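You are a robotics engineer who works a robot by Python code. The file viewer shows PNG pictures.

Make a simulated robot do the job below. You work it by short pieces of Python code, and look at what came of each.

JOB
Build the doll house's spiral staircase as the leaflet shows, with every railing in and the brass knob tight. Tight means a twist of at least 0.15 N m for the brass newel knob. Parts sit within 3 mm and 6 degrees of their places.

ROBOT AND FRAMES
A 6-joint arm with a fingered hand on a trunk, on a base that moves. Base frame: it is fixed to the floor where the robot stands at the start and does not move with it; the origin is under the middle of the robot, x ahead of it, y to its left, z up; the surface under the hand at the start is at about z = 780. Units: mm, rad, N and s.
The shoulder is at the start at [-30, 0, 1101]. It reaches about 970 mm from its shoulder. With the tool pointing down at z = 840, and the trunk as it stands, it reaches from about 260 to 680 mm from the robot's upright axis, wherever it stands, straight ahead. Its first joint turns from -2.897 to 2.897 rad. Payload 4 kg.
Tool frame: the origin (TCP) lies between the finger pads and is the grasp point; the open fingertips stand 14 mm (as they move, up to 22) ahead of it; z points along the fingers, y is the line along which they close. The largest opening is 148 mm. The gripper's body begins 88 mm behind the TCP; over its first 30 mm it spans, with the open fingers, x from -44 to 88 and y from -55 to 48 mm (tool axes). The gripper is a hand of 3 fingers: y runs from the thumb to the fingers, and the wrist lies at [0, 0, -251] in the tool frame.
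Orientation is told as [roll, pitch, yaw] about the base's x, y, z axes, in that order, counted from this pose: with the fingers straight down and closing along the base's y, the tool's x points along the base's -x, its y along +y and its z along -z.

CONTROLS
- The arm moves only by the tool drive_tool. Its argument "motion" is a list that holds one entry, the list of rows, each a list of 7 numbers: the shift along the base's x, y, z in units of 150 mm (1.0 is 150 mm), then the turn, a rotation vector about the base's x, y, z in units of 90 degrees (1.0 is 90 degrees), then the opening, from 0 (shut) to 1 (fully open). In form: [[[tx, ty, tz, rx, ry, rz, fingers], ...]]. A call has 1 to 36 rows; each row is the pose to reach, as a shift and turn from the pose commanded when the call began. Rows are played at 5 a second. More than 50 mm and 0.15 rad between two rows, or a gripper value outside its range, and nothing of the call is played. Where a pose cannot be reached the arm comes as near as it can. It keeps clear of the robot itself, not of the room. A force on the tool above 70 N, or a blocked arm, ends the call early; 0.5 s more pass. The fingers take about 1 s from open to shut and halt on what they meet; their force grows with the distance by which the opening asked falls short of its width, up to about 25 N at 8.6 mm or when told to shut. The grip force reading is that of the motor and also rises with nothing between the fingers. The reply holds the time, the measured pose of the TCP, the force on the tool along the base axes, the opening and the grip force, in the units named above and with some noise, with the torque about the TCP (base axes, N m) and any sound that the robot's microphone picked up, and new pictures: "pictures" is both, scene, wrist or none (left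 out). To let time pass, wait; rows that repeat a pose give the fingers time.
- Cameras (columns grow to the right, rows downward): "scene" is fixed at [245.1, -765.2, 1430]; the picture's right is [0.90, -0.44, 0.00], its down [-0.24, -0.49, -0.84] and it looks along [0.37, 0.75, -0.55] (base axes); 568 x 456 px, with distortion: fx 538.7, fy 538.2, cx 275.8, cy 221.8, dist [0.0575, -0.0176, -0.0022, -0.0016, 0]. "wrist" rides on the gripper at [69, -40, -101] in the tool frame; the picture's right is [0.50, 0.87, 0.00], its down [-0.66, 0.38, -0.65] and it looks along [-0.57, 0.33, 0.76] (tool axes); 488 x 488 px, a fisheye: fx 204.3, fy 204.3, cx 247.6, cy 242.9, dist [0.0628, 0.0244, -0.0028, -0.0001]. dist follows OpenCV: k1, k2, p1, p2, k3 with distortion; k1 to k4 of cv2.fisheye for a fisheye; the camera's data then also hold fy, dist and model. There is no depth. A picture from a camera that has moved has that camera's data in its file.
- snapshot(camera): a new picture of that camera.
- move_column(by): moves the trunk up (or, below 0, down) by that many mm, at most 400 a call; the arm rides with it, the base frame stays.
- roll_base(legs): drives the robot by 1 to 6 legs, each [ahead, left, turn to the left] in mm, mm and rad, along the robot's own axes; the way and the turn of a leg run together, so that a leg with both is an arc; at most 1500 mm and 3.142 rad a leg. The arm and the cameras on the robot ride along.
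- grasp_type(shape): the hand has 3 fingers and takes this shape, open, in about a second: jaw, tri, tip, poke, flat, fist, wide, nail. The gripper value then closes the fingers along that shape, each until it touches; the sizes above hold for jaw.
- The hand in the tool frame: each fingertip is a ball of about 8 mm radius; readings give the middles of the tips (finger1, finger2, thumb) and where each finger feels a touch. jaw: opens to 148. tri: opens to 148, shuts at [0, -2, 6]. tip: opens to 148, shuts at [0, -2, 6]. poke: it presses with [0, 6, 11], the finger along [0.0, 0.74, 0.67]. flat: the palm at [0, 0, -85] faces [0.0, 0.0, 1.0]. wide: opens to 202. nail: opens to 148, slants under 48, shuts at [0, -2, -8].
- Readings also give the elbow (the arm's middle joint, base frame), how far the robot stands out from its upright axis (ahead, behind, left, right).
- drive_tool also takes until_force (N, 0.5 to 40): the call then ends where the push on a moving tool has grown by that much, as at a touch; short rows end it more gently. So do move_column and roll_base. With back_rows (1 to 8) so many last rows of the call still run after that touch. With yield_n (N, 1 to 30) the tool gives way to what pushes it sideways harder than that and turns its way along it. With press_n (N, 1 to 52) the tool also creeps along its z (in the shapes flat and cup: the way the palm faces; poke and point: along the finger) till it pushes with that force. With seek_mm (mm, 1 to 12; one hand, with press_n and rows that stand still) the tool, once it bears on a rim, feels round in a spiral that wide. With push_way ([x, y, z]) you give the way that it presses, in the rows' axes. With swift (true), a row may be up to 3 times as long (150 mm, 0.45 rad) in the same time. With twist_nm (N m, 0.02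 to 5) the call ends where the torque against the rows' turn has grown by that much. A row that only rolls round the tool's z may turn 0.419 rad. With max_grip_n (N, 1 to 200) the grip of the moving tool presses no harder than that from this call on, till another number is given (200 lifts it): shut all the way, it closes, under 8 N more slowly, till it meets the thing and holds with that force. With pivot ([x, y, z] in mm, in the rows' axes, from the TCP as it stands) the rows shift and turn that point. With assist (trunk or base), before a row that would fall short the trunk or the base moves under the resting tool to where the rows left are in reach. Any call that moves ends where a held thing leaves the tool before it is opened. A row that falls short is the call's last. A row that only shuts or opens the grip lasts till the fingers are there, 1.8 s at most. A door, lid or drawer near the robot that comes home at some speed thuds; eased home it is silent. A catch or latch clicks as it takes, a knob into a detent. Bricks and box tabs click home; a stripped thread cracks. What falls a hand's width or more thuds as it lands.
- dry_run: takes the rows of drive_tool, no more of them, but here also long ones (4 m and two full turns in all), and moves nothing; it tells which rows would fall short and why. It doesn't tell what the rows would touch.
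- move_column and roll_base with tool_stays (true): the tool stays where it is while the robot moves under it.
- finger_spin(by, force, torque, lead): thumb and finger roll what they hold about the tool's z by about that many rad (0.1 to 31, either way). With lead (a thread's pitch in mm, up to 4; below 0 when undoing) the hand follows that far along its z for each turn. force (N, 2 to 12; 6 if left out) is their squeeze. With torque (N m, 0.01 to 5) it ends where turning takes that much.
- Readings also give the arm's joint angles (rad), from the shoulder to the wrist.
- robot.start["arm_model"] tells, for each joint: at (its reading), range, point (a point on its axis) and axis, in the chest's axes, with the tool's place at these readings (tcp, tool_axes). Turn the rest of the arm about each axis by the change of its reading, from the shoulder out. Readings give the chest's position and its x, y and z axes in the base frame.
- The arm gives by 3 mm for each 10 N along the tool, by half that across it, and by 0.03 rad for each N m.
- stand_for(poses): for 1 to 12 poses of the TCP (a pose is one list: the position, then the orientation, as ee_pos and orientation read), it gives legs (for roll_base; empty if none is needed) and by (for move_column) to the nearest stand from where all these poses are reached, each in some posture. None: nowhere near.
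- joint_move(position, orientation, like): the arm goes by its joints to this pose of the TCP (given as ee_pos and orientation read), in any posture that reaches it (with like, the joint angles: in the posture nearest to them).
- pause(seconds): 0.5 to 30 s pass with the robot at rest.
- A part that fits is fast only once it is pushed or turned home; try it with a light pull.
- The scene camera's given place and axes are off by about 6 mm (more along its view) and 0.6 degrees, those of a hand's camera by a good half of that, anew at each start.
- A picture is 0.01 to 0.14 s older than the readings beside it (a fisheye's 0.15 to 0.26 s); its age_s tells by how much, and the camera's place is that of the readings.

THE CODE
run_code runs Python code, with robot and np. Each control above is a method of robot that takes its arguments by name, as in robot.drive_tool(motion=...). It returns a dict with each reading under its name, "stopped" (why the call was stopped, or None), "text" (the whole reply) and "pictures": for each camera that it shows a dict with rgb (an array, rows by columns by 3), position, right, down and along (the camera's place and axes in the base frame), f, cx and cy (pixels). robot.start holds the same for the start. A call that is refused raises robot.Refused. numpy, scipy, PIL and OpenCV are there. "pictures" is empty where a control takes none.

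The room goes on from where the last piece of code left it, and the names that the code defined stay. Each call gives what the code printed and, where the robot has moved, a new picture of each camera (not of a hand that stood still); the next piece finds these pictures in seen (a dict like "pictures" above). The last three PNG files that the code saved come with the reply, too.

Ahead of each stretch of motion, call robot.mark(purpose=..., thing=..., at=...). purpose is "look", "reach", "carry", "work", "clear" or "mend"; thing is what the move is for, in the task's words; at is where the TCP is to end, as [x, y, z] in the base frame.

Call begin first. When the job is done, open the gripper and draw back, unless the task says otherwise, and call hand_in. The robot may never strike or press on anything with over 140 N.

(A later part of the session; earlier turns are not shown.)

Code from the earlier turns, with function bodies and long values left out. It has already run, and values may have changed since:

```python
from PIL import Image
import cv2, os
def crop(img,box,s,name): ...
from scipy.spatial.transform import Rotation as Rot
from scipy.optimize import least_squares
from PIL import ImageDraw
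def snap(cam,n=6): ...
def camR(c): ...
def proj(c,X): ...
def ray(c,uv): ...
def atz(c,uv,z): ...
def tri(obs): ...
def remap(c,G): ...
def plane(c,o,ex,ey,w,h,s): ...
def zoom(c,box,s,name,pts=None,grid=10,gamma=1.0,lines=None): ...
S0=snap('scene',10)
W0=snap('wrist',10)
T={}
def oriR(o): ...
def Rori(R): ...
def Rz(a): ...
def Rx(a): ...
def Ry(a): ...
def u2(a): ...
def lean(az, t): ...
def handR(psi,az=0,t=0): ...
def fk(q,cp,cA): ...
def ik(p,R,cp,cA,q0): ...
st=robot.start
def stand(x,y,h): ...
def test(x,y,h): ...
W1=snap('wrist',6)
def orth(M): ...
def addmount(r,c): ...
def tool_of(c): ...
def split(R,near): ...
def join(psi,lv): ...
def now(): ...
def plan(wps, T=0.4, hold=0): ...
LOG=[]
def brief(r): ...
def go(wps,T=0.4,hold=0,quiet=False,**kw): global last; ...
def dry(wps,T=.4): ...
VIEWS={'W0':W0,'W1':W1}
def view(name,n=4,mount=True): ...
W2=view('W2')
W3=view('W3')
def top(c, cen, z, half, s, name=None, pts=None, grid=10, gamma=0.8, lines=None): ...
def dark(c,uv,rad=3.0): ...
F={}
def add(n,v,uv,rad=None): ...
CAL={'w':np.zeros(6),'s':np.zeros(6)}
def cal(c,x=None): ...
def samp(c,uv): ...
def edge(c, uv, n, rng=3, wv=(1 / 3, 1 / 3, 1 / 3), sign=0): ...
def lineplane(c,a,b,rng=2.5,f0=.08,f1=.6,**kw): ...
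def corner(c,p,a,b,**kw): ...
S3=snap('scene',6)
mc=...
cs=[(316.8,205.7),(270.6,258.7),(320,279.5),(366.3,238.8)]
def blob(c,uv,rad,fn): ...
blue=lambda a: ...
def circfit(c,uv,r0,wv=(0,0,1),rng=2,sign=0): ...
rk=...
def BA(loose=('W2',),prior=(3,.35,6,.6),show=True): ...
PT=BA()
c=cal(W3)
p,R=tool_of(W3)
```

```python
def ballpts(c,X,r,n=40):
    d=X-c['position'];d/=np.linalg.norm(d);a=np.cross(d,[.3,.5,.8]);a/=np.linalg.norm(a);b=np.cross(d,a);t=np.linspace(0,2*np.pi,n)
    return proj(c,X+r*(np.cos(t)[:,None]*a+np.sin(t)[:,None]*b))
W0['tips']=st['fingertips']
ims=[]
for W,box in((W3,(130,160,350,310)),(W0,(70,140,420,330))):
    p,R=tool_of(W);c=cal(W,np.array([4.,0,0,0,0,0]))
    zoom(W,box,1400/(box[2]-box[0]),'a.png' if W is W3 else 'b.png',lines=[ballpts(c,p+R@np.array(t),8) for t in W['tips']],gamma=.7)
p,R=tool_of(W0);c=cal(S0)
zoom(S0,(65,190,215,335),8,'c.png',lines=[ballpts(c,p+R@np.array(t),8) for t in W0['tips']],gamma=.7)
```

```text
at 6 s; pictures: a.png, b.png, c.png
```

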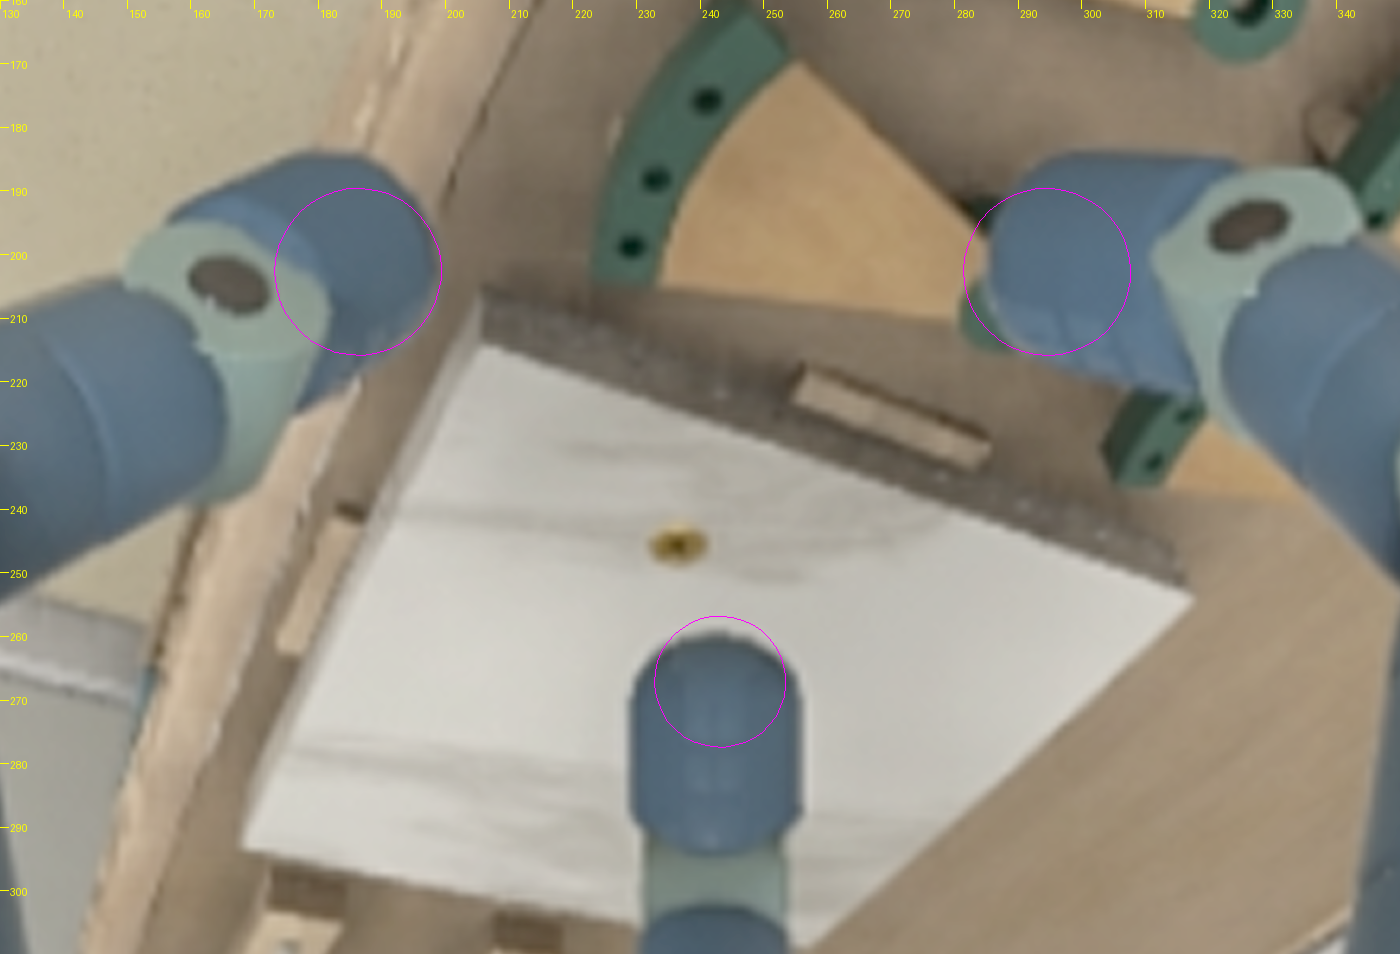

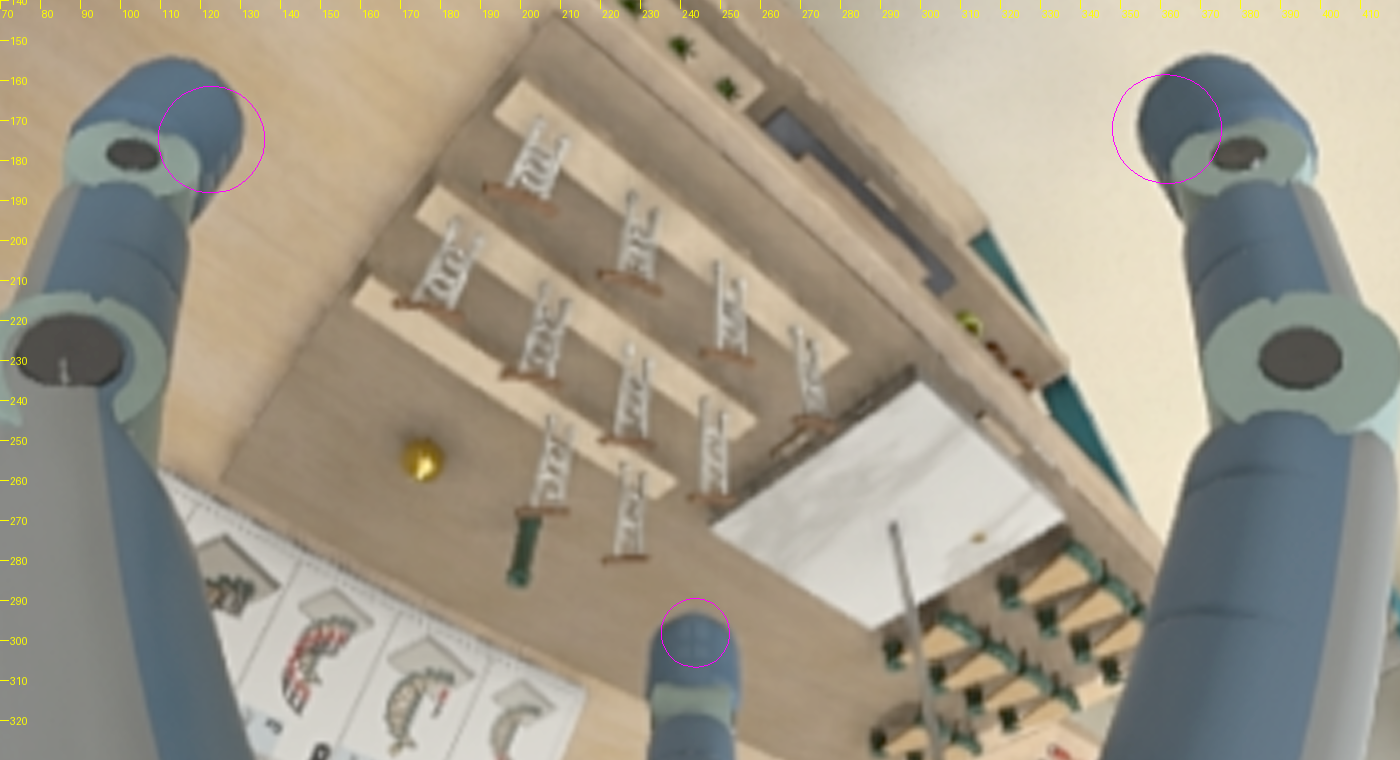

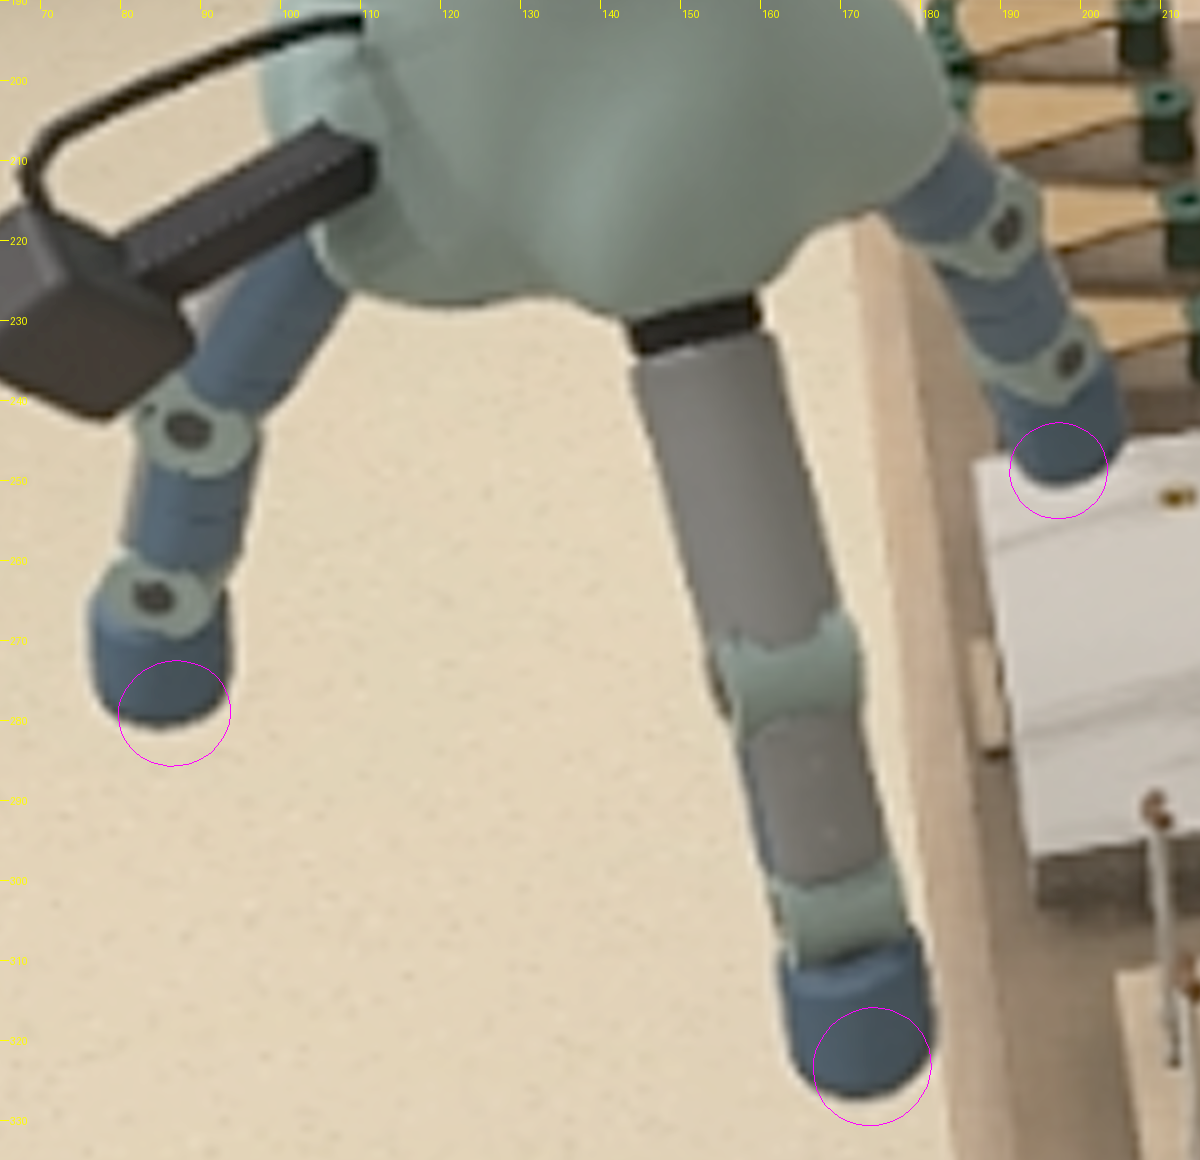

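```python
F['knob']['W0']=np.array([175.5,255]);F['knob']['W1']=np.array([194,254.]);F['knob']['S0']=np.array([345.2,339.8]);F['kknob']=F.pop('knob')
TIPS=[('W3',W3,[(298.5,199.5),(242.3,270),(184.5,198.5)],1.5),('W0',W0,[(368,169),(243.5,302),(116.5,169.5)],2.0),('S0',W0,[(85,275),(197,245),(172,320)],1.5)]
LOOSE={'W2':(.5,.1),'W1':(.3,.05)}
def BA(prior=(3,.35,6,.6),show=True):
    names=[n for n in F if len(F[n])>=2];X0=np.array([tri([(cal(VIEWS[v]),u) for v,u in F[n].items()])[0] for n in names])
    obs={}
    for i,n in enumerate(names):
        for v,u in F[n].items(): obs.setdefault(v,[]).append((i,u,.45 if n[0]=='k' else .15))
    vs=[v for v in obs if v[0]=='W'];TP=[]
    for v,W,uv,sg in TIPS:
        p,R=tool_of(W);TP.append((v,p+np.array(W['tips'])@R.T,np.array(uv),sg))
    def f(x,det=False):
        X=x[12+6*len(vs):].reshape(-1,3);res=[x[:3]/prior[0],x[3:6]/prior[1],x[6:9]/prior[2],x[9:12]/prior[3]];D={}
        for v,o in obs.items():
            if v[0]=='W':
                dx=x[12+6*vs.index(v):][:6];c=cal(VIEWS[v],x[:6]+dx);res.append(dx/np.repeat(LOOSE.get(v,[.06,.01]),3))
            else: c=cal(VIEWS[v],x[6:12])
            e=proj(c,X[[a[0] for a in o]])-np.array([a[1] for a in o]);D[v]=e;res.append((e/np.array([a[2] for a in o])[:,None]).ravel())
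        for v,Q,uv,sg in TP:
            e=proj(cal(VIEWS[v],x[:6] if v[0]=='W' else x[6:12]),Q)-uv;D['tips'+v]=e;res.append(e.ravel()/sg)
        for grp in (['m0','m1','m2','m3','sock'],[n for n in names if n[0] in'ABC'],[n for n in names if n[0]=='k' and n[1]!='k']):
            z=X[[names.index(n) for n in grp],2];res.append((z-z.mean())/.15)
        return D if det else np.concatenate(res)
    s=least_squares(f,np.r_[CAL['w'],CAL['s'],np.zeros(6*len(vs)),X0.ravel()],loss='soft_l1',f_scale=1.5,x_scale='jac')
    CAL['w']=s.x[:6];CAL['s']=s.x[6:12];cov=np.linalg.inv(s.jac.T@s.jac)
    print('w',CAL['w'],'+-',np.sqrt(np.diag(cov))[:6]);print('s',CAL['s'],'+-',np.sqrt(np.diag(cov))[6:12])
    for v,e in f(s.x,True).items(): print(v,len(e),np.sqrt((e**2).mean()).round(2),np.abs(e).max().round(2),s.x[12+6*vs.index(v):][:6] if v in vs else e.ravel() if v[0]=='t' else '')
    return dict(zip(names,s.x[12+6*len(vs):].reshape(-1,3)))
PT=BA()
for n in ['A1c','A1h0','A1h1','A1h2','A2c','A2h0','A2h1','A2h2','sock','m0','m1','m2','m3','k00']: print(n,PT[n])
for s_ in('A1','A2','B3'):
    for h in('h0','h1','h2'):
        d=PT[s_+h]-PT[s_+'c'];print(s_,h,np.hypot(*d[:2]).round(2),np.degrees(np.arctan2(d[1],d[0])).round(2)%360)
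zt=PT['A2c'][2];c0=PT['A2c']
im=plane(cal(W3),c0-15*u2(166)+35*u2(256),u2(166),u2(76),90,70,14);Image.fromarray(im).save('a.png')
# side view of B3's rim
c0=PT['B3c'];a=np.radians(np.linspace(140,192,900));zz=np.linspace(zt+4,zt-36,600)
def cyl(c,R_):
    G=np.stack([c0[0]+R_*np.cos(a)[None]+0*zz[:,None],c0[1]+R_*np.sin(a)[None]+0*zz[:,None],zz[:,None]+0*a[None]],-1);return (255*(remap(c,G)/255.)**.7).astype(np.uint8)
Image.fromarray(np.vstack([cyl(cal(W3),61.5),cyl(cal(W3),57)])).save('b.png')
```

```text
w [ 3.66  0.63  6.95 -0.1   0.    0.04] +- [0.55 0.53 0.89 0.05 0.08 0.08]
s [ 1.32 -0.21 -5.37  0.01  0.16 -0.  ] +- [1.81 1.51 2.14 0.08 0.1  0.09]
W2 28 0.11 0.51 [-0.3   0.21  0.04  0.21  0.14  0.02]
W3 24 0.05 0.24 [ 0.    0.01 -0.01  0.   -0.    0.  ]
S0 25 0.11 0.35 
W0 16 0.22 0.61 [ 0.   -0.02 -0.   -0.   -0.    0.  ]
W1 14 0.25 0.75 [ 0.03  0.49  1.57  0.07  0.05 -0.03]
tipsW3 3 1.25 2.26 [-0.7   0.27  1.12 -2.26 -1.02  1.17]
tipsW0 3 1.09 2.01 [ 0.37 -1.13  0.55 -2.01  0.59  1.  ]
tipsS0 3 0.79 1.38 [ 1.06 -0.35 -0.5   0.02  0.55 -1.38]
A1c [540.59 112.92 815.47]
A1h0 [488.43 135.02 815.37]
A1h1 [484.75 122.65 815.49]
A1h2 [484.06 111.83 815.46]
A2c [553.58 166.67 815.43]
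A2h0 [501.39 188.33 815.41]
A2h1 [497.78 175.98 815.43]
A2h2 [496.96 165.07 815.51]
sock [506.65  50.25 808.43]
m0 [430.99 -60.27 808.41]
m1 [578.42 -96.07 808.38]
m2 [613.81  52.09 808.39]
m3 [466.74  87.11 808.42]
k00 [ 391.16 -287.75  803.7 ]
A1 h0 56.65 157.03
A1 h1 56.68 170.11
A1 h2 56.53 181.1
A2 h0 56.51 157.46
A2 h1 56.57 170.53
A2 h2 56.64 181.62
B3 h0 56.58 157.47
B3 h1 56.62 170.47
B3 h2 56.63 181.57
at 6 s; pictures: a.png, b.png
```

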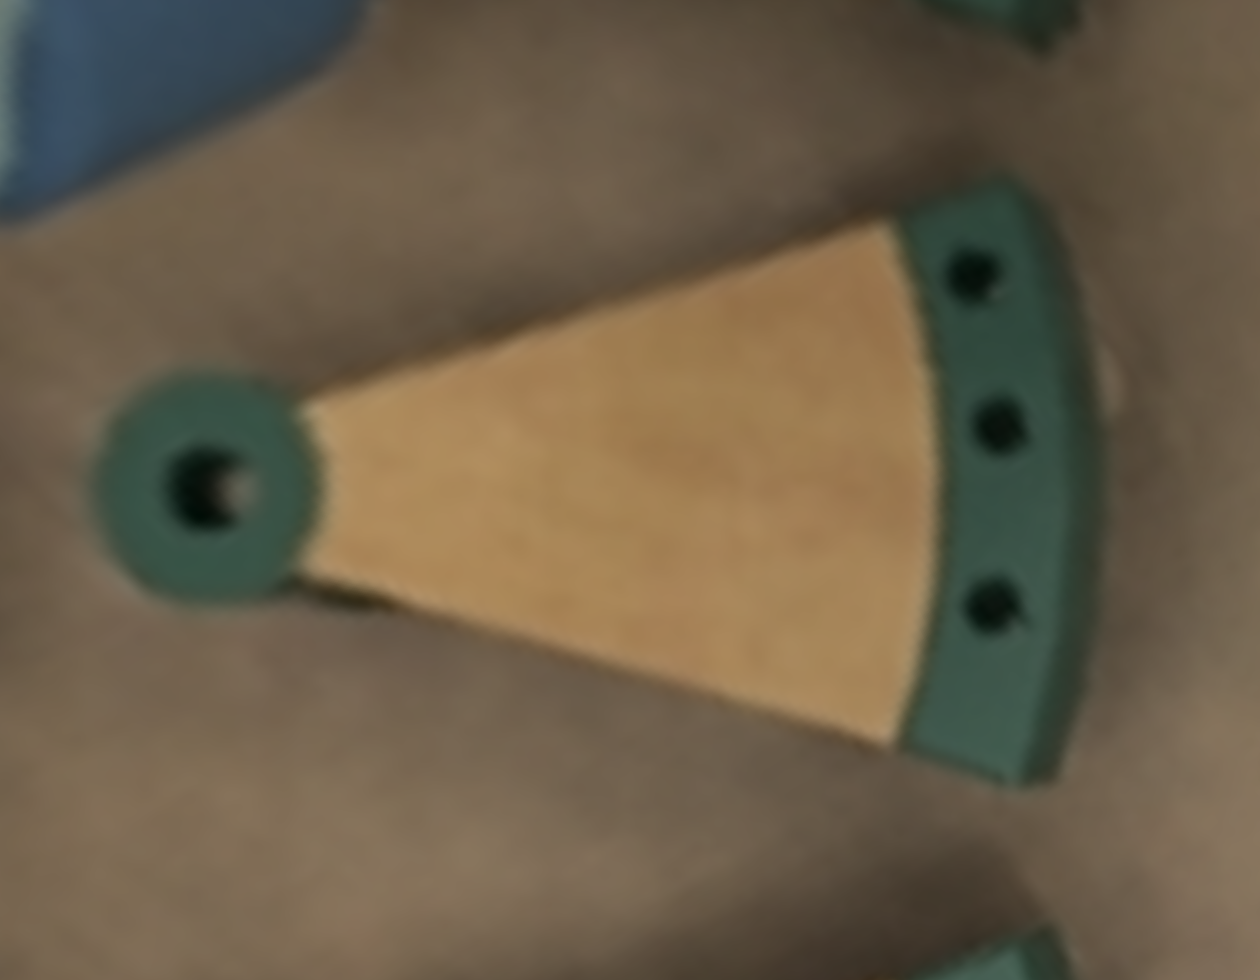

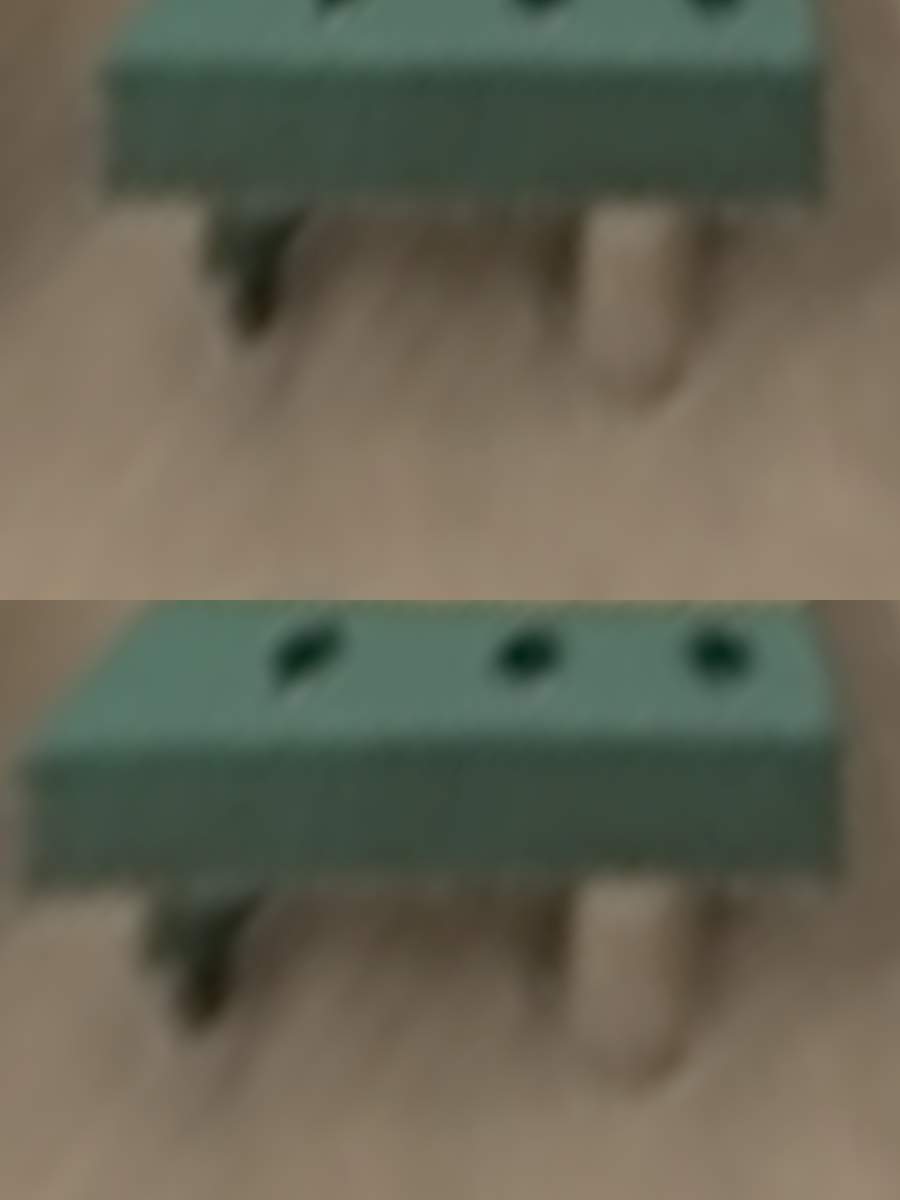

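```python
def grasp_pose(hub,al,th=8,xq=34,zq=-1.5,psi=None):
    R=handR(al+90,al,th);Q=np.array(hub)+xq*u2(al)+[0,0,zq]
    return Q-R@np.array([0,13.1,6]),R
pg,Rg=grasp_pose(PT['A1c'],166.2);print(pg)
robot.mark(purpose='reach',thing='first step of the staircase',at=pg.round(1).tolist())
r=go([dict(p=pg+[0,0,16],R=Rg,g=46,v=80)],hold=2)
W4=view('W4');c=cal(W4);p,R=tool_of(W4)
zoom(c,(150,90,400,310),5.5,'a.png',pts=proj(c,np.array(list(PT.values()))),lines=[ballpts(c,p+R@np.array(t),8) for t in W4['tips']],gamma=.8)
S4=snap('scene',6);c=cal(S4)
zoom(c,(140,170,260,270),10,'b.png',lines=[ballpts(c,p+R@np.array(t),8) for t in W4['tips']],gamma=.7)
```

```text
[494.16 124.32 818.09]
t:7.4 | force:[0.4, -0.2, -0.6] | torque:[-0.05, 0.0, 0.04] | grip_width:45.4 | gripper_force:0.0 | fingertips:[[26.7, 15.1, 6.0], [-27.2, 15.2, 5.7], [0.4, -30.9, 5.5]] | joint angles:[-0.314, 0.436, 0.0, 2.201, -0.394, 0.243, 0.686] {'mean force': [-0.56, -0.25, -0.07], "joints allow a turn about the tool's z of": [2.269, -3.665]}
  at [493.33 125.82 834.76] psi -104.00 miss [-0.83  1.5   0.66] [-0.18 -0.15 -0.21] rows 7
at 7 s; pictures: scene, wrist, a.png, b.png
```

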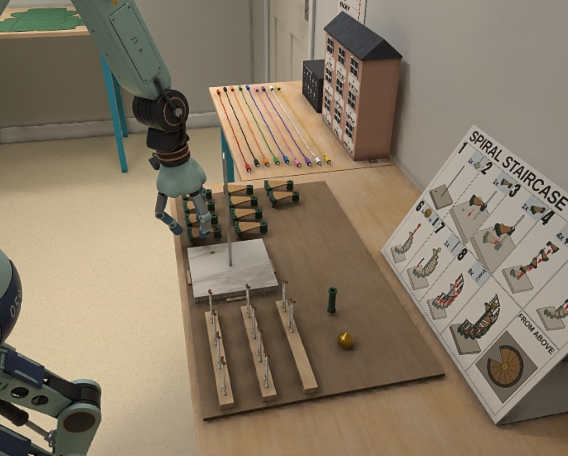

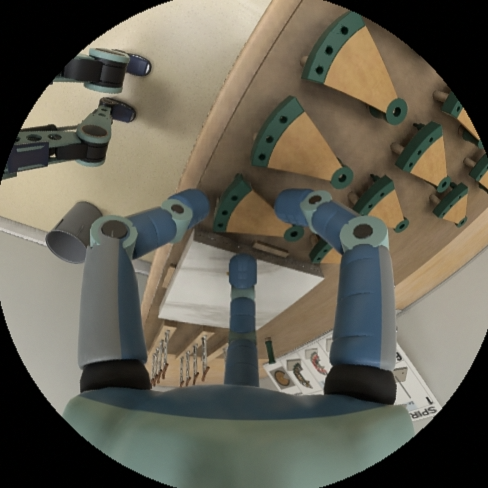

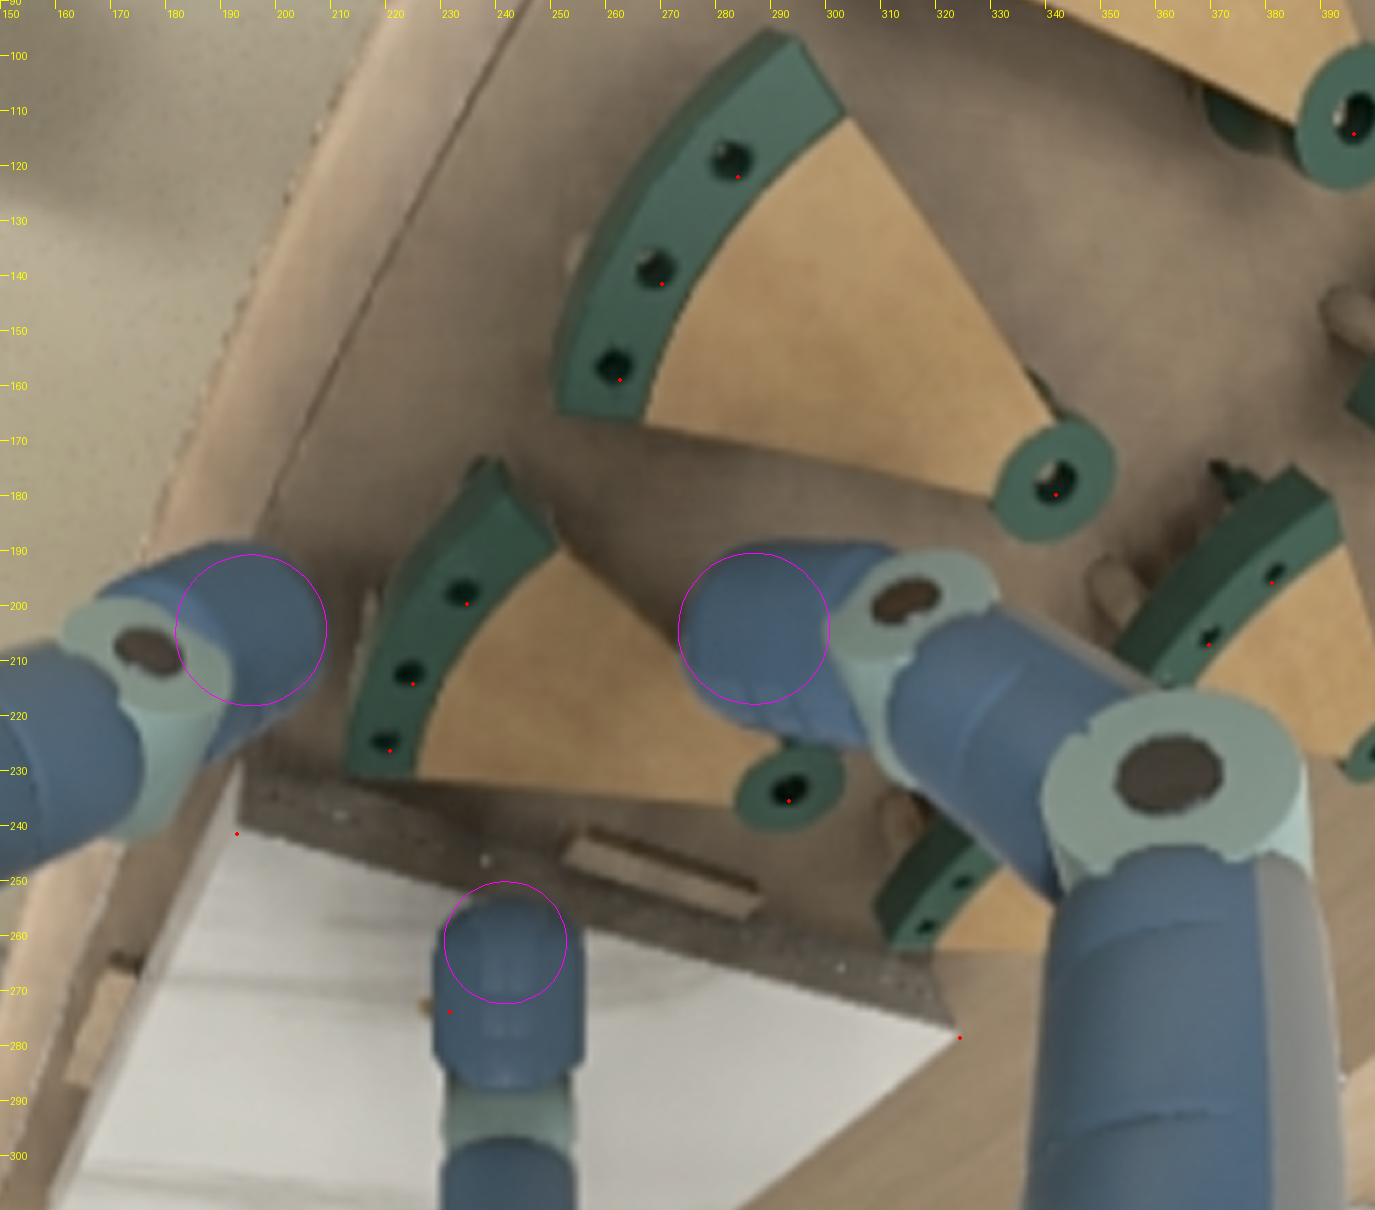

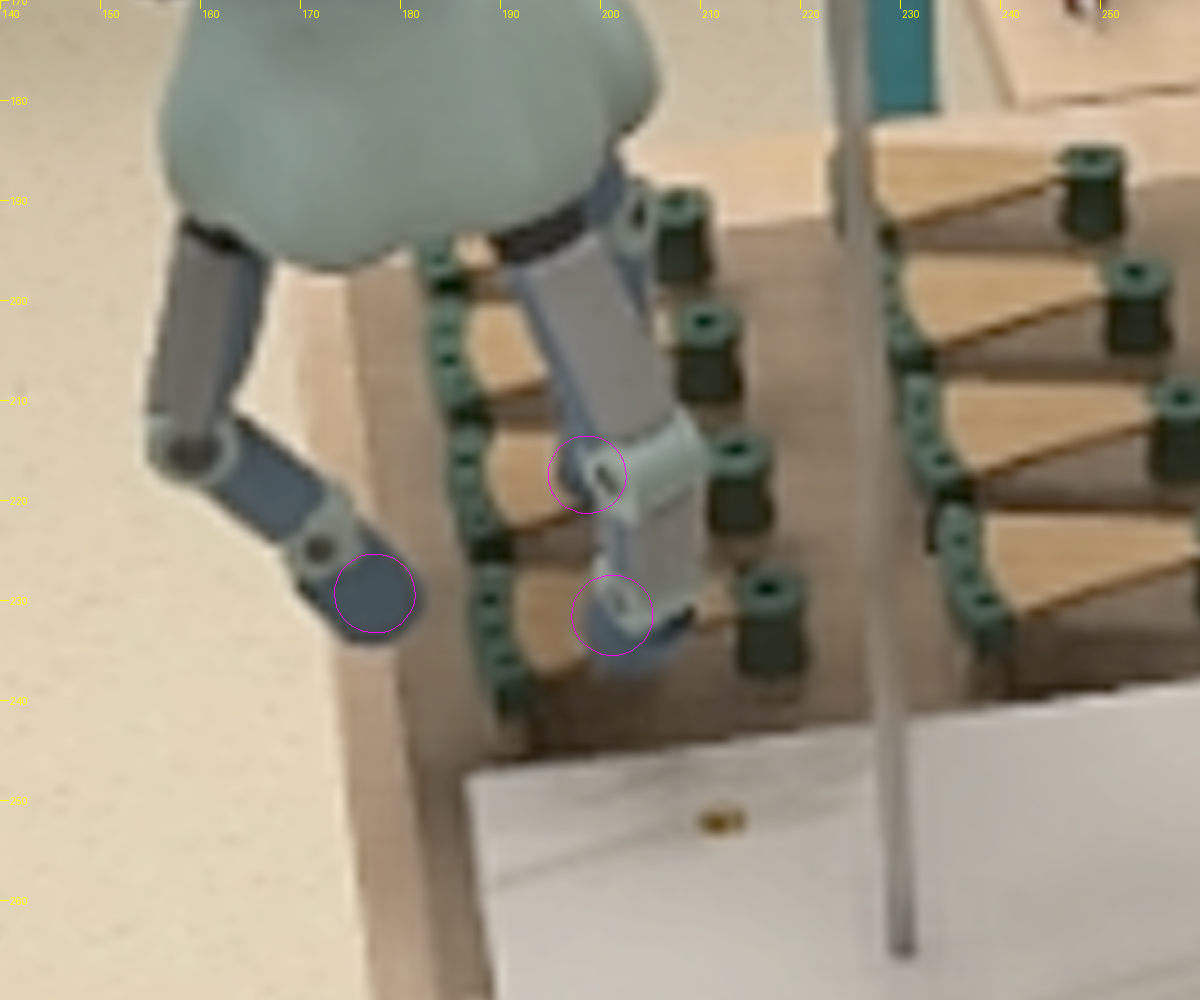

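```python
for r,W in zip(LOG,(W2,W3,W4)):
    p,R=tool_of(W);a,b,_,_=fk(r['joint angles'],np.array(r['chest position']),r['chest axes'])
    print('cam',p,'ee',np.array(r['ee_pos'])-p,np.degrees(Rot.from_matrix(oriR(r['orientation'])@R.T).as_rotvec()),'fk',a-p,np.degrees(Rot.from_matrix(b@R.T).as_rotvec()),r['chest position'],r['robot x, y, heading'],r['chest axes'][1],W['age_s'])
c=cal(W4)
for n in ['A1h0','A1h1','A1h2','A1c','A2h0','A2h1','A2h2','A2c','A3h0','A3h1','A3h2','A3c','B2h0','B2h1','B3h0','B3h1','B3h2','B3c','C1c']:
    if n not in PT: continue
    u=proj(c,PT[n]);add(n,'W4',u+[-.5,-2],4.5 if n[0]=='A' else 3)
    if n in('A2c','A3c'): F[n]['W4']=circfit(W4,u+[0,-2.4],11.5,(1,0,0),sign=1,rng=2.5)[0]
    print(n,F[n]['W4']-u)
F['m3']['W4']=corner(W4,(193.3,239.3),(324,277),(157,315),f1=.3,wv=(0,0,1));F['m2']['W4']=corner(W4,(324.5,277),(193.3,239.3),(256,331),f1=.4,wv=(0,0,1))
LOOSE={k:(.7,.1) for k in('W0','W1','W2','W3','W4')}
PT=BA()
for n in ['A1c','A1h0','A1h1','A1h2','A2c','sock','m0','m1','m2','m3']: print(n,PT[n])
```

```text
cam [415.52 -58.87 949.28] ee [ 0.68 -0.43  0.32] [-0.05 -0.04  0.01] fk [1.21 0.73 0.63] [-0.06 -0.07  0.05] [37.6, 115.8, 1106.6] [91.4, 103.3, -0.243] [0.2423, 0.9702, 0.0] 0.201
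cam [484.97 126.8  874.73] ee [-0.47  1.8   0.87] [0.03 0.04 0.04] fk [-0.75  1.28  0.05] [-0.01  0.17  0.04] [37.7, 115.8, 1106.6] [91.4, 103.3, -0.243] [0.2423, 0.9702, 0.0] 0.202
cam [493.35 125.58 834.54] ee [ 0.05 -0.98 -0.84] [ 0.07  0.02 -0.07] fk [0.74 0.67 1.11] [-0.02  0.09 -0.07] [37.7, 115.8, 1106.6] [91.4, 103.3, -0.243] [0.2423, 0.9702, 0.0] 0.22
A1h0 [-0.87 -1.95]
A1h1 [-0.85 -1.98]
A1h2 [-0.92 -1.65]
A1c [ 0.15 -1.97]
A2h0 [-0.93 -2.88]
A2h1 [-1.07 -2.39]
A2h2 [-1.03 -2.64]
A2c [-0.2 -2.4]
A3h1 [-1.23 -3.43]
A3h2 [-1.37 -3.3 ]
A3c [-0.11 -2.92]
B2h0 [ 0.52 -1.88]
B2h1 [ 0.09 -1.51]
B3h0 [ 0.6  -2.38]
B3h1 [ 0.51 -2.19]
B3h2 [ 0.62 -2.19]
B3c [ 0.85 -1.82]
C1c [ 0.99 -1.3 ]
w [3.59 0.43 7.48 0.03 0.02 0.14] +- [0.58 0.53 0.96 0.08 0.11 0.11]
s [ 2.34 -0.58 -5.73  0.03  0.22  0.11] +- [2.02 1.57 2.53 0.08 0.12 0.11]
W2 28 0.09 0.4 [-0.47  0.33 -0.3   0.12  0.03  0.04]
W3 24 0.07 0.22 [-0.45 -0.41 -0.7  -0.04 -0.17  0.  ]
S0 25 0.12 0.39 
W4 20 0.05 0.14 [ 0.65  0.61  0.2   0.01  0.07 -0.01]
W0 16 0.2 0.58 [ 0.05 -0.38 -0.13 -0.06 -0.01  0.01]
W1 14 0.21 0.55 [ 0.38  0.34  2.17  0.02  0.04 -0.04]
tipsW3 3 1.23 2.41 [-0.45  0.22  1.1  -2.41 -1.03  0.89]
tipsW0 3 1.12 2.2 [ 0.86 -1.06  0.47 -2.2   0.45  0.57]
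tipsS0 3 0.81 1.43 [ 1.08 -0.57 -0.52  0.06  0.27 -1.43]
A1c [540.74 113.47 814.98]
A1h0 [488.24 135.16 814.96]
A1h1 [484.58 122.81 815.05]
A1h2 [483.88 111.9  815.08]
A2c [553.35 167.09 814.97]
sock [506.7  50.3 808.1]
m0 [431.23 -60.46 808.15]
m1 [578.83 -95.85 808.09]
m2 [613.97  52.33 808.09]
m3 [466.71  87.15 808.05]
at 7 s; pictures: none, as the robot has not moved
```

```python
print(seen['wrist']['position'],W4['position'],seen['wrist']['age_s'])
def toolcam(c):
    # the wrist camera in the tool frame
    p,R=tool_of(c);k=cal(c);d=dict(k);d['position']=R.T@(k['position']-p)
    for a in('right','down','along'): d[a]=R.T@k[a]
    return d
SM=dict(rh=8.3,ri=52.3,rk=56.6,e0=3.96,e1=.306,a0=-9.0,a1=4.05,a2=15.1,ro=61.5)
def step_model(m):
    Ps=[];Ns=[];K=[]
    for sgn in(1,-1):
        for x in np.arange(11,47,2.):
            Ps.append((x,sgn*(m['e0']+m['e1']*x),0));Ns.append(np.array([-m['e1'],sgn,0])/np.hypot(1,m['e1']));K.append('e')
    for a in np.arange(-18,18.1,2): Ps.append(m['ri']*u2(a));Ns.append(u2(a));K.append('t')
    for a in np.arange(-32,32.1,8): Ps.append(m['rh']*u2(a));Ns.append(-u2(a));K.append('t')
    for a in np.arange(65,296,12): Ps.append(m['rh']*u2(a));Ns.append(u2(a));K.append('h')
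    H=np.array([m['rk']*u2(m[k]) for k in('a0','a1','a2')]+[np.zeros(3)])
    return np.array(Ps,float),np.array(Ns),np.array(K),H
def isfinger(c,uv):
    a=samp(c,uv[None])[0];return (a[:,2]>a[:,1]+1)&(a[:,2]>a[:,0]+8)|((a[:,1]>125)&(a[:,1]>a[:,0]+3))
def fit_step(c,t0,R0_,sig_tilt=1.5,free=False,bore=True,show=None,rngs=(4,2,1.2,1.2),quiet=False):
    x=np.zeros(6);m=dict(SM);keys=['rh','ri','e0','e1','a0','a1','a2'] if free else []
    x=np.r_[x,[m[k] for k in keys]]
    def pose(x): return t0+x[:3],R0_@Rot.from_rotvec(np.radians(x[3:6])).as_matrix()
    for rng in rngs:
        m.update(zip(keys,x[6:]));Ps,Ns,K,H=step_model(m);t,R=pose(x)
        uv=proj(c,t+Ps@R.T);Tn=np.cross([0,0,1],Ns);tv=proj(c,t+(Ps+.1*Tn)@R.T)-uv;n=np.stack([-tv[:,1],tv[:,0]],1);n/=np.linalg.norm(n,axis=1)[:,None]
        n*=np.sign(((proj(c,t+(Ps+.1*Ns)@R.T)-uv)*n).sum(1))[:,None]
        o1,s1=edge(c,uv,n,rng,(1,0,0),-1);o2,s2=edge(c,uv,n,rng,(1,-1,0),1)
        o=np.where(K=='h',o2,o1);ok=np.where(K=='h',s2>5,s1>12)
        q=uv+o[:,None]*n
        for k in(-2.5,0,2.5): ok&=~isfinger(c,q+k*n)
        # hub outline only on the side away from the camera
        ok&=(K!='h')|(((c['position']-t)@R/np.linalg.norm(((c['position']-t)@R)[:2]))@Ns.T<-.05)
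        hu=proj(c,t+H@R.T);sc=c['f']/np.linalg.norm(t+H@R.T-c['position'],axis=1)
        hq=np.array([dark(c,u,max(2,s*rr)) for u,s,rr in zip(hu,sc,(2.7,2.7,2.7,4.2))]);hw=np.array([1,1,1,1. if bore else 0])*~isfinger(c,hq)*(np.linalg.norm(hq-hu,axis=1)<rng+1.5)
        def f(x):
            mm=dict(m);mm.update(zip(keys,x[6:]));P_,_,_,H_=step_model(mm) if keys else (Ps,0,0,H);t,R=pose(x)
            return np.r_[(((proj(c,t+P_@R.T)-q)*n).sum(1)*ok)/.25,((proj(c,t+H_@R.T)-hq)*hw[:,None]).ravel()/.1,x[3:5]/sig_tilt,x[:3]/10]
        s=least_squares(f,x,loss='soft_l1',f_scale=1.0);x=s.x
    t,R=pose(x);sd=np.sqrt(np.diag(np.linalg.inv(s.jac.T@s.jac)))
    if not quiet: print('step fit d',x[:6],'sd',sd[:6],'n',ok.sum(),'rms',(.25*np.sqrt((s.fun[:len(ok)][ok]**2).mean())).round(2),'holes',(s.fun[len(ok):len(ok)+8]*.1).round(2),dict(zip(keys,x[6:].round(3))))
    if show:
        m.update(zip(keys,x[6:]));Ps,_,_,H=step_model(m);uv=proj(c,t+np.r_[Ps[ok],H]@R.T);lo=uv.min(0)-30;hi=uv.max(0)+30
        zoom(c,(lo[0],lo[1],hi[0],hi[1]),1000/(hi-lo).max(),show,pts=uv,gamma=.75)
    return t,R
c=cal(W4,CAL['w']+[.65,.61,.2,.01,.07,-.01])
for n in('A2c','A3c','B3c'): print(fit_step(c,PT[n],Rz(166.2),sig_tilt=.05,free=True,bore=n[0]=='B',show='a.png' if n=='A2c' else None)[0])
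print(fit_step(c,PT['A1c'],Rz(166.2),free=True,sig_tilt=.05)[0])
print(fit_step(c,PT['A1c'],Rz(166.2),show='b.png')[0])
```

```text
[458.  205.5 929. ] [458.  205.5 929. ] 0.22
step fit d [-0.11 -0.03  0.37 -0.01 -0.    0.37] sd [0.08 0.06 0.14 0.05 0.05 0.1 ] n 79 rms 0.08 holes [-0.04 -0.04 -0.04 -0.02  0.22  0.03 -0.   -0.  ] {'rh': np.float64(8.291), 'ri': np.float64(52.09), 'e0': np.float64(3.881), 'e1': np.float64(0.303), 'a0': np.float64(-9.05), 'a1': np.float64(4.158), 'a2': np.float64(15.009)}
[553.23 167.06 815.34]
step fit d [-0.27 -0.02  0.57 -0.   -0.    0.45] sd [0.07 0.06 0.12 0.05 0.05 0.09] n 78 rms 0.07 holes [ 0.01  0.01 -0.02 -0.01  0.01  0.   -0.    0.  ] {'rh': np.float64(8.256), 'ri': np.float64(51.904), 'e0': np.float64(4.012), 'e1': np.float64(0.302), 'a0': np.float64(-9.032), 'a1': np.float64(3.931), 'a2': np.float64(14.914)}
[565.65 220.18 815.56]
step fit d [-0.47 -0.12  0.29  0.    0.    0.53] sd [0.4  0.07 0.26 0.05 0.05 0.14] n 78 rms 0.09 holes [ 0.01  0.01  0.01  0.   -0.02 -0.01 -0.04  0.14] {'rh': np.float64(8.348), 'ri': np.float64(52.363), 'e0': np.float64(3.921), 'e1': np.float64(0.303), 'a0': np.float64(-9.196), 'a1': np.float64(3.829), 'a2': np.float64(14.795)}
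[660.67 197.82 815.32]
step fit d [-0.38  0.51  0.58 -0.   -0.    0.26] sd [0.08 0.12 0.15 0.05 0.05 0.11] n 69 rms 0.1 holes [-0.12 -0.09  0.06  0.03  0.05  0.01 -0.01  0.01] {'rh': np.float64(8.146), 'ri': np.float64(52.032), 'e0': np.float64(3.896), 'e1': np.float64(0.307), 'a0': np.float64(-8.846), 'a1': np.float64(4.172), 'a2': np.float64(15.284)}
[540.37 113.99 815.56]
step fit d [-0.28  0.49  0.46 -0.31 -0.39  0.23] sd [0.15 0.2  0.24 0.31 0.24 0.14] n 68 rms 0.14 holes [ 0.23  0.02  0.3   0.12  0.21 -0.02  0.03 -0.07] {}
[540.46 113.97 815.44]
at 7 s; pictures: a.png, b.png
```

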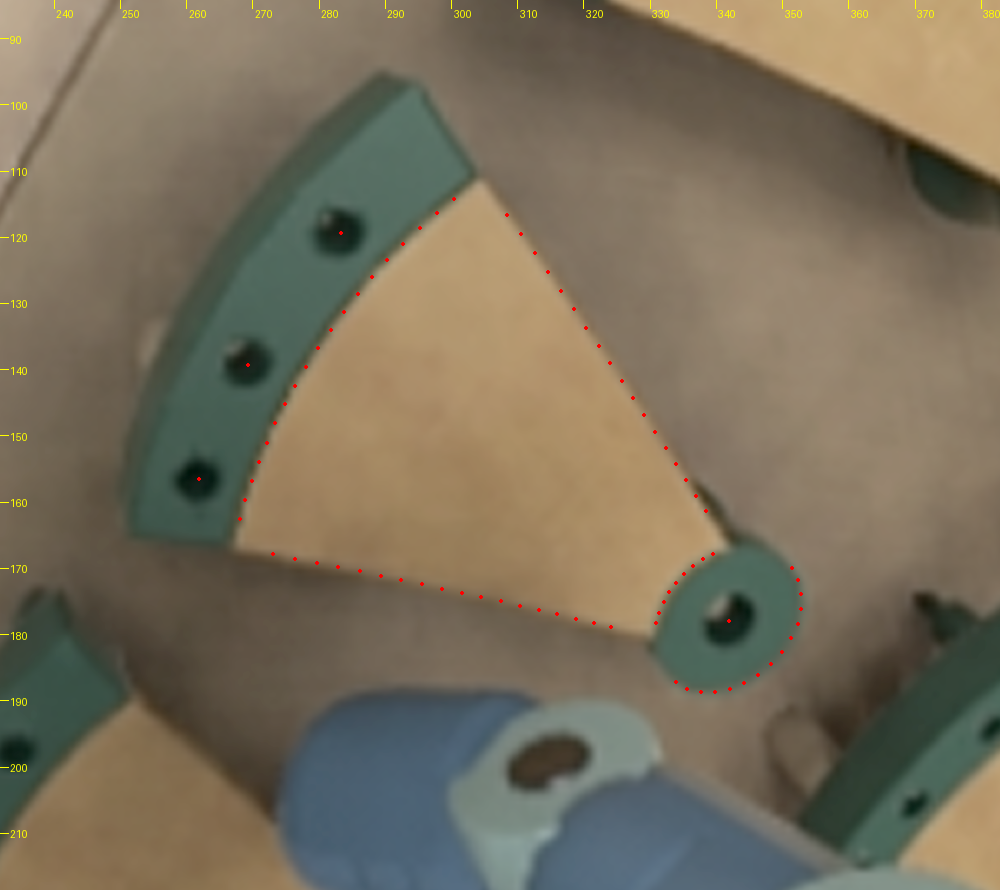

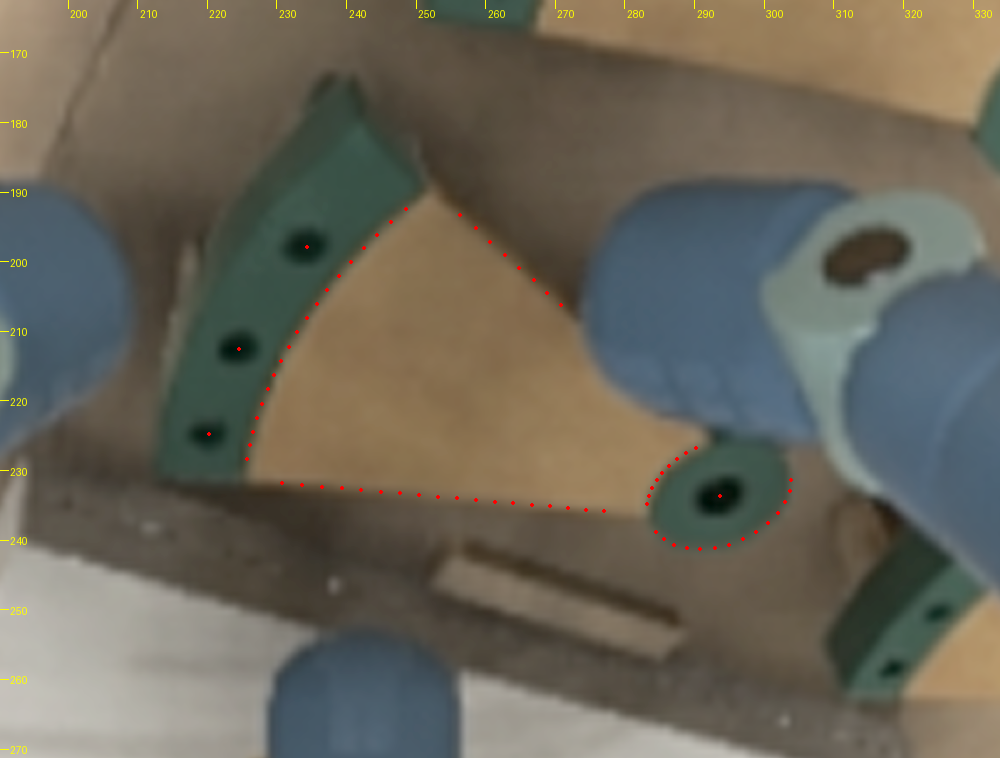

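```python
SM.update(rh=8.25,ri=52.05,e0=3.92,e1=.304,a0=-9,a1=4.05,a2=15.05)
def yaw_of(R): return np.degrees(np.arctan2(R[1,0],R[0,0]))%360
t,Rs=fit_step(cal(W4),PT['A1c'],Rz(166.5),sig_tilt=.2)
pg,Rg=grasp_pose(t,yaw_of(Rs));print(t,yaw_of(Rs),pg)
robot.mark(purpose='reach',thing='first step of the staircase',at=pg.round(1).tolist())
r=go([dict(p=pg,R=Rg,v=50)],until_force=8)
r=go([dict(g=0)],T=.01,hold=2,max_grip_n=15);print(r['text'])
W5=view('W5');c=cal(W5)
t5,R5=fit_step(c,t,Rs,show='a.png');p,R=tool_of(W5);print(R.T@(t5-p),R.T@R5)
S4=snap('scene',6);c=cal(S4)
zoom(c,(140,170,260,270),10,'b.png',lines=[ballpts(c,p+R@np.array(t),8) for t in W5['tips']],gamma=.7)
```

```text
step fit d [-1.06  1.21  0.42  0.05 -0.27  0.  ] sd [0.08 0.13 0.15 0.17 0.16 0.11] n 69 rms 0.12 holes [-0.01 -0.18  0.05  0.03  0.03 -0.05  0.05 -0.07] {}
[539.68 114.68 815.4 ] 166.50292810539622 [493.19 125.84 818.02]
t:9.0 | force:[-0.5, 0.1, -0.1] | torque:[0.0, -0.01, 0.01] | grip_width:45.4 | gripper_force:0.1 | fingertips:[[26.7, 15.1, 6.0], [-27.2, 15.2, 5.7], [0.4, -30.9, 5.5]] | joint angles:[-0.305, 0.482, 0.0, 2.192, -0.398, 0.206, 0.67] {"joints allow a turn about the tool's z of": [2.269, -3.665]}
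  at [494.04 124.94 818.57] psi -103.29 miss [ 0.85 -0.9   0.55] [0.44 0.26 0.23] rows 4
t:10.6 | force:[0.2, 0.1, -0.3] | torque:[0.02, -0.01, 0.0] | grip_width:32.9 | gripper_force:10.8 | fingertips:[[20.4, 11.1, 4.6], [-19.6, 10.9, 4.7], [0.1, -20.8, 4.4]] | joint angles:[-0.304, 0.482, 0.0, 2.194, -0.396, 0.206, 0.668] {'mean force': [0.08, 0.12, -0.04], 'touch': [[16.3, 10.0, 4.8], [-14.9, 9.3, 4.5], [-0.2, -15.7, 5.0]], "joints allow a turn about the tool's z of": [2.269, -3.665]}
  at [493.95 124.74 818.58] psi -103.26 miss [-0.09 -0.21  0.01] [-0.01  0.01  0.02] rows 4
t: 10.6
ee_pos: [493.2, 126.4, 817.4]
orientation: [0.133, 0.003, -1.803]
force: [0.2, 0.1, -0.3]
mean force: [0.08, 0.12, -0.04]
torque: [0.02, -0.01, 0.0]
grip_width: 32.9
gripper_force: 10.8
shape: jaw
fingertips: [[20.4, 11.1, 4.6], [-19.6, 10.9, 4.7], [0.1, -20.8, 4.4]]
touch: [[16.3, 10.0, 4.8], [-14.9, 9.3, 4.5], [-0.2, -15.7, 5.0]]
joint angles: [-0.304, 0.482, 0.0, 2.194, -0.396, 0.206, 0.668]
elbow: [317.6, 109.4, 1382.0]
joints allow a turn about the tool's z of: [2.269, -3.665]
trunk travel left (down, up): [-253.0, 64.0]
robot x, y, heading: [91.4, 103.3, -0.243]
stands out: [417.0, 291.0, 355.0, 260.0]
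chest position: [37.7, 115.8, 1106.6]
chest axes: [[0.9589, -0.2395, -0.1522], [0.2423, 0.9702, 0.0], [0.1477, -0.0369, 0.9884]]
step fit d [ 0.37 -0.88  2.38  0.25  0.6   1.12] sd [0.09 0.14 0.14 0.27 0.16 0.12] n 60 rms 0.28 holes [ 0.01 -0.17  0.05  0.   -0.06  0.02  0.1  -0.03] {}
[-0.32 47.06  6.91] [[-0.02 -1.    0.01]
 [-0.99  0.02  0.13]
 [-0.13 -0.01 -0.99]]
at 11 s; pictures: scene, wrist, a.png, b.png
```

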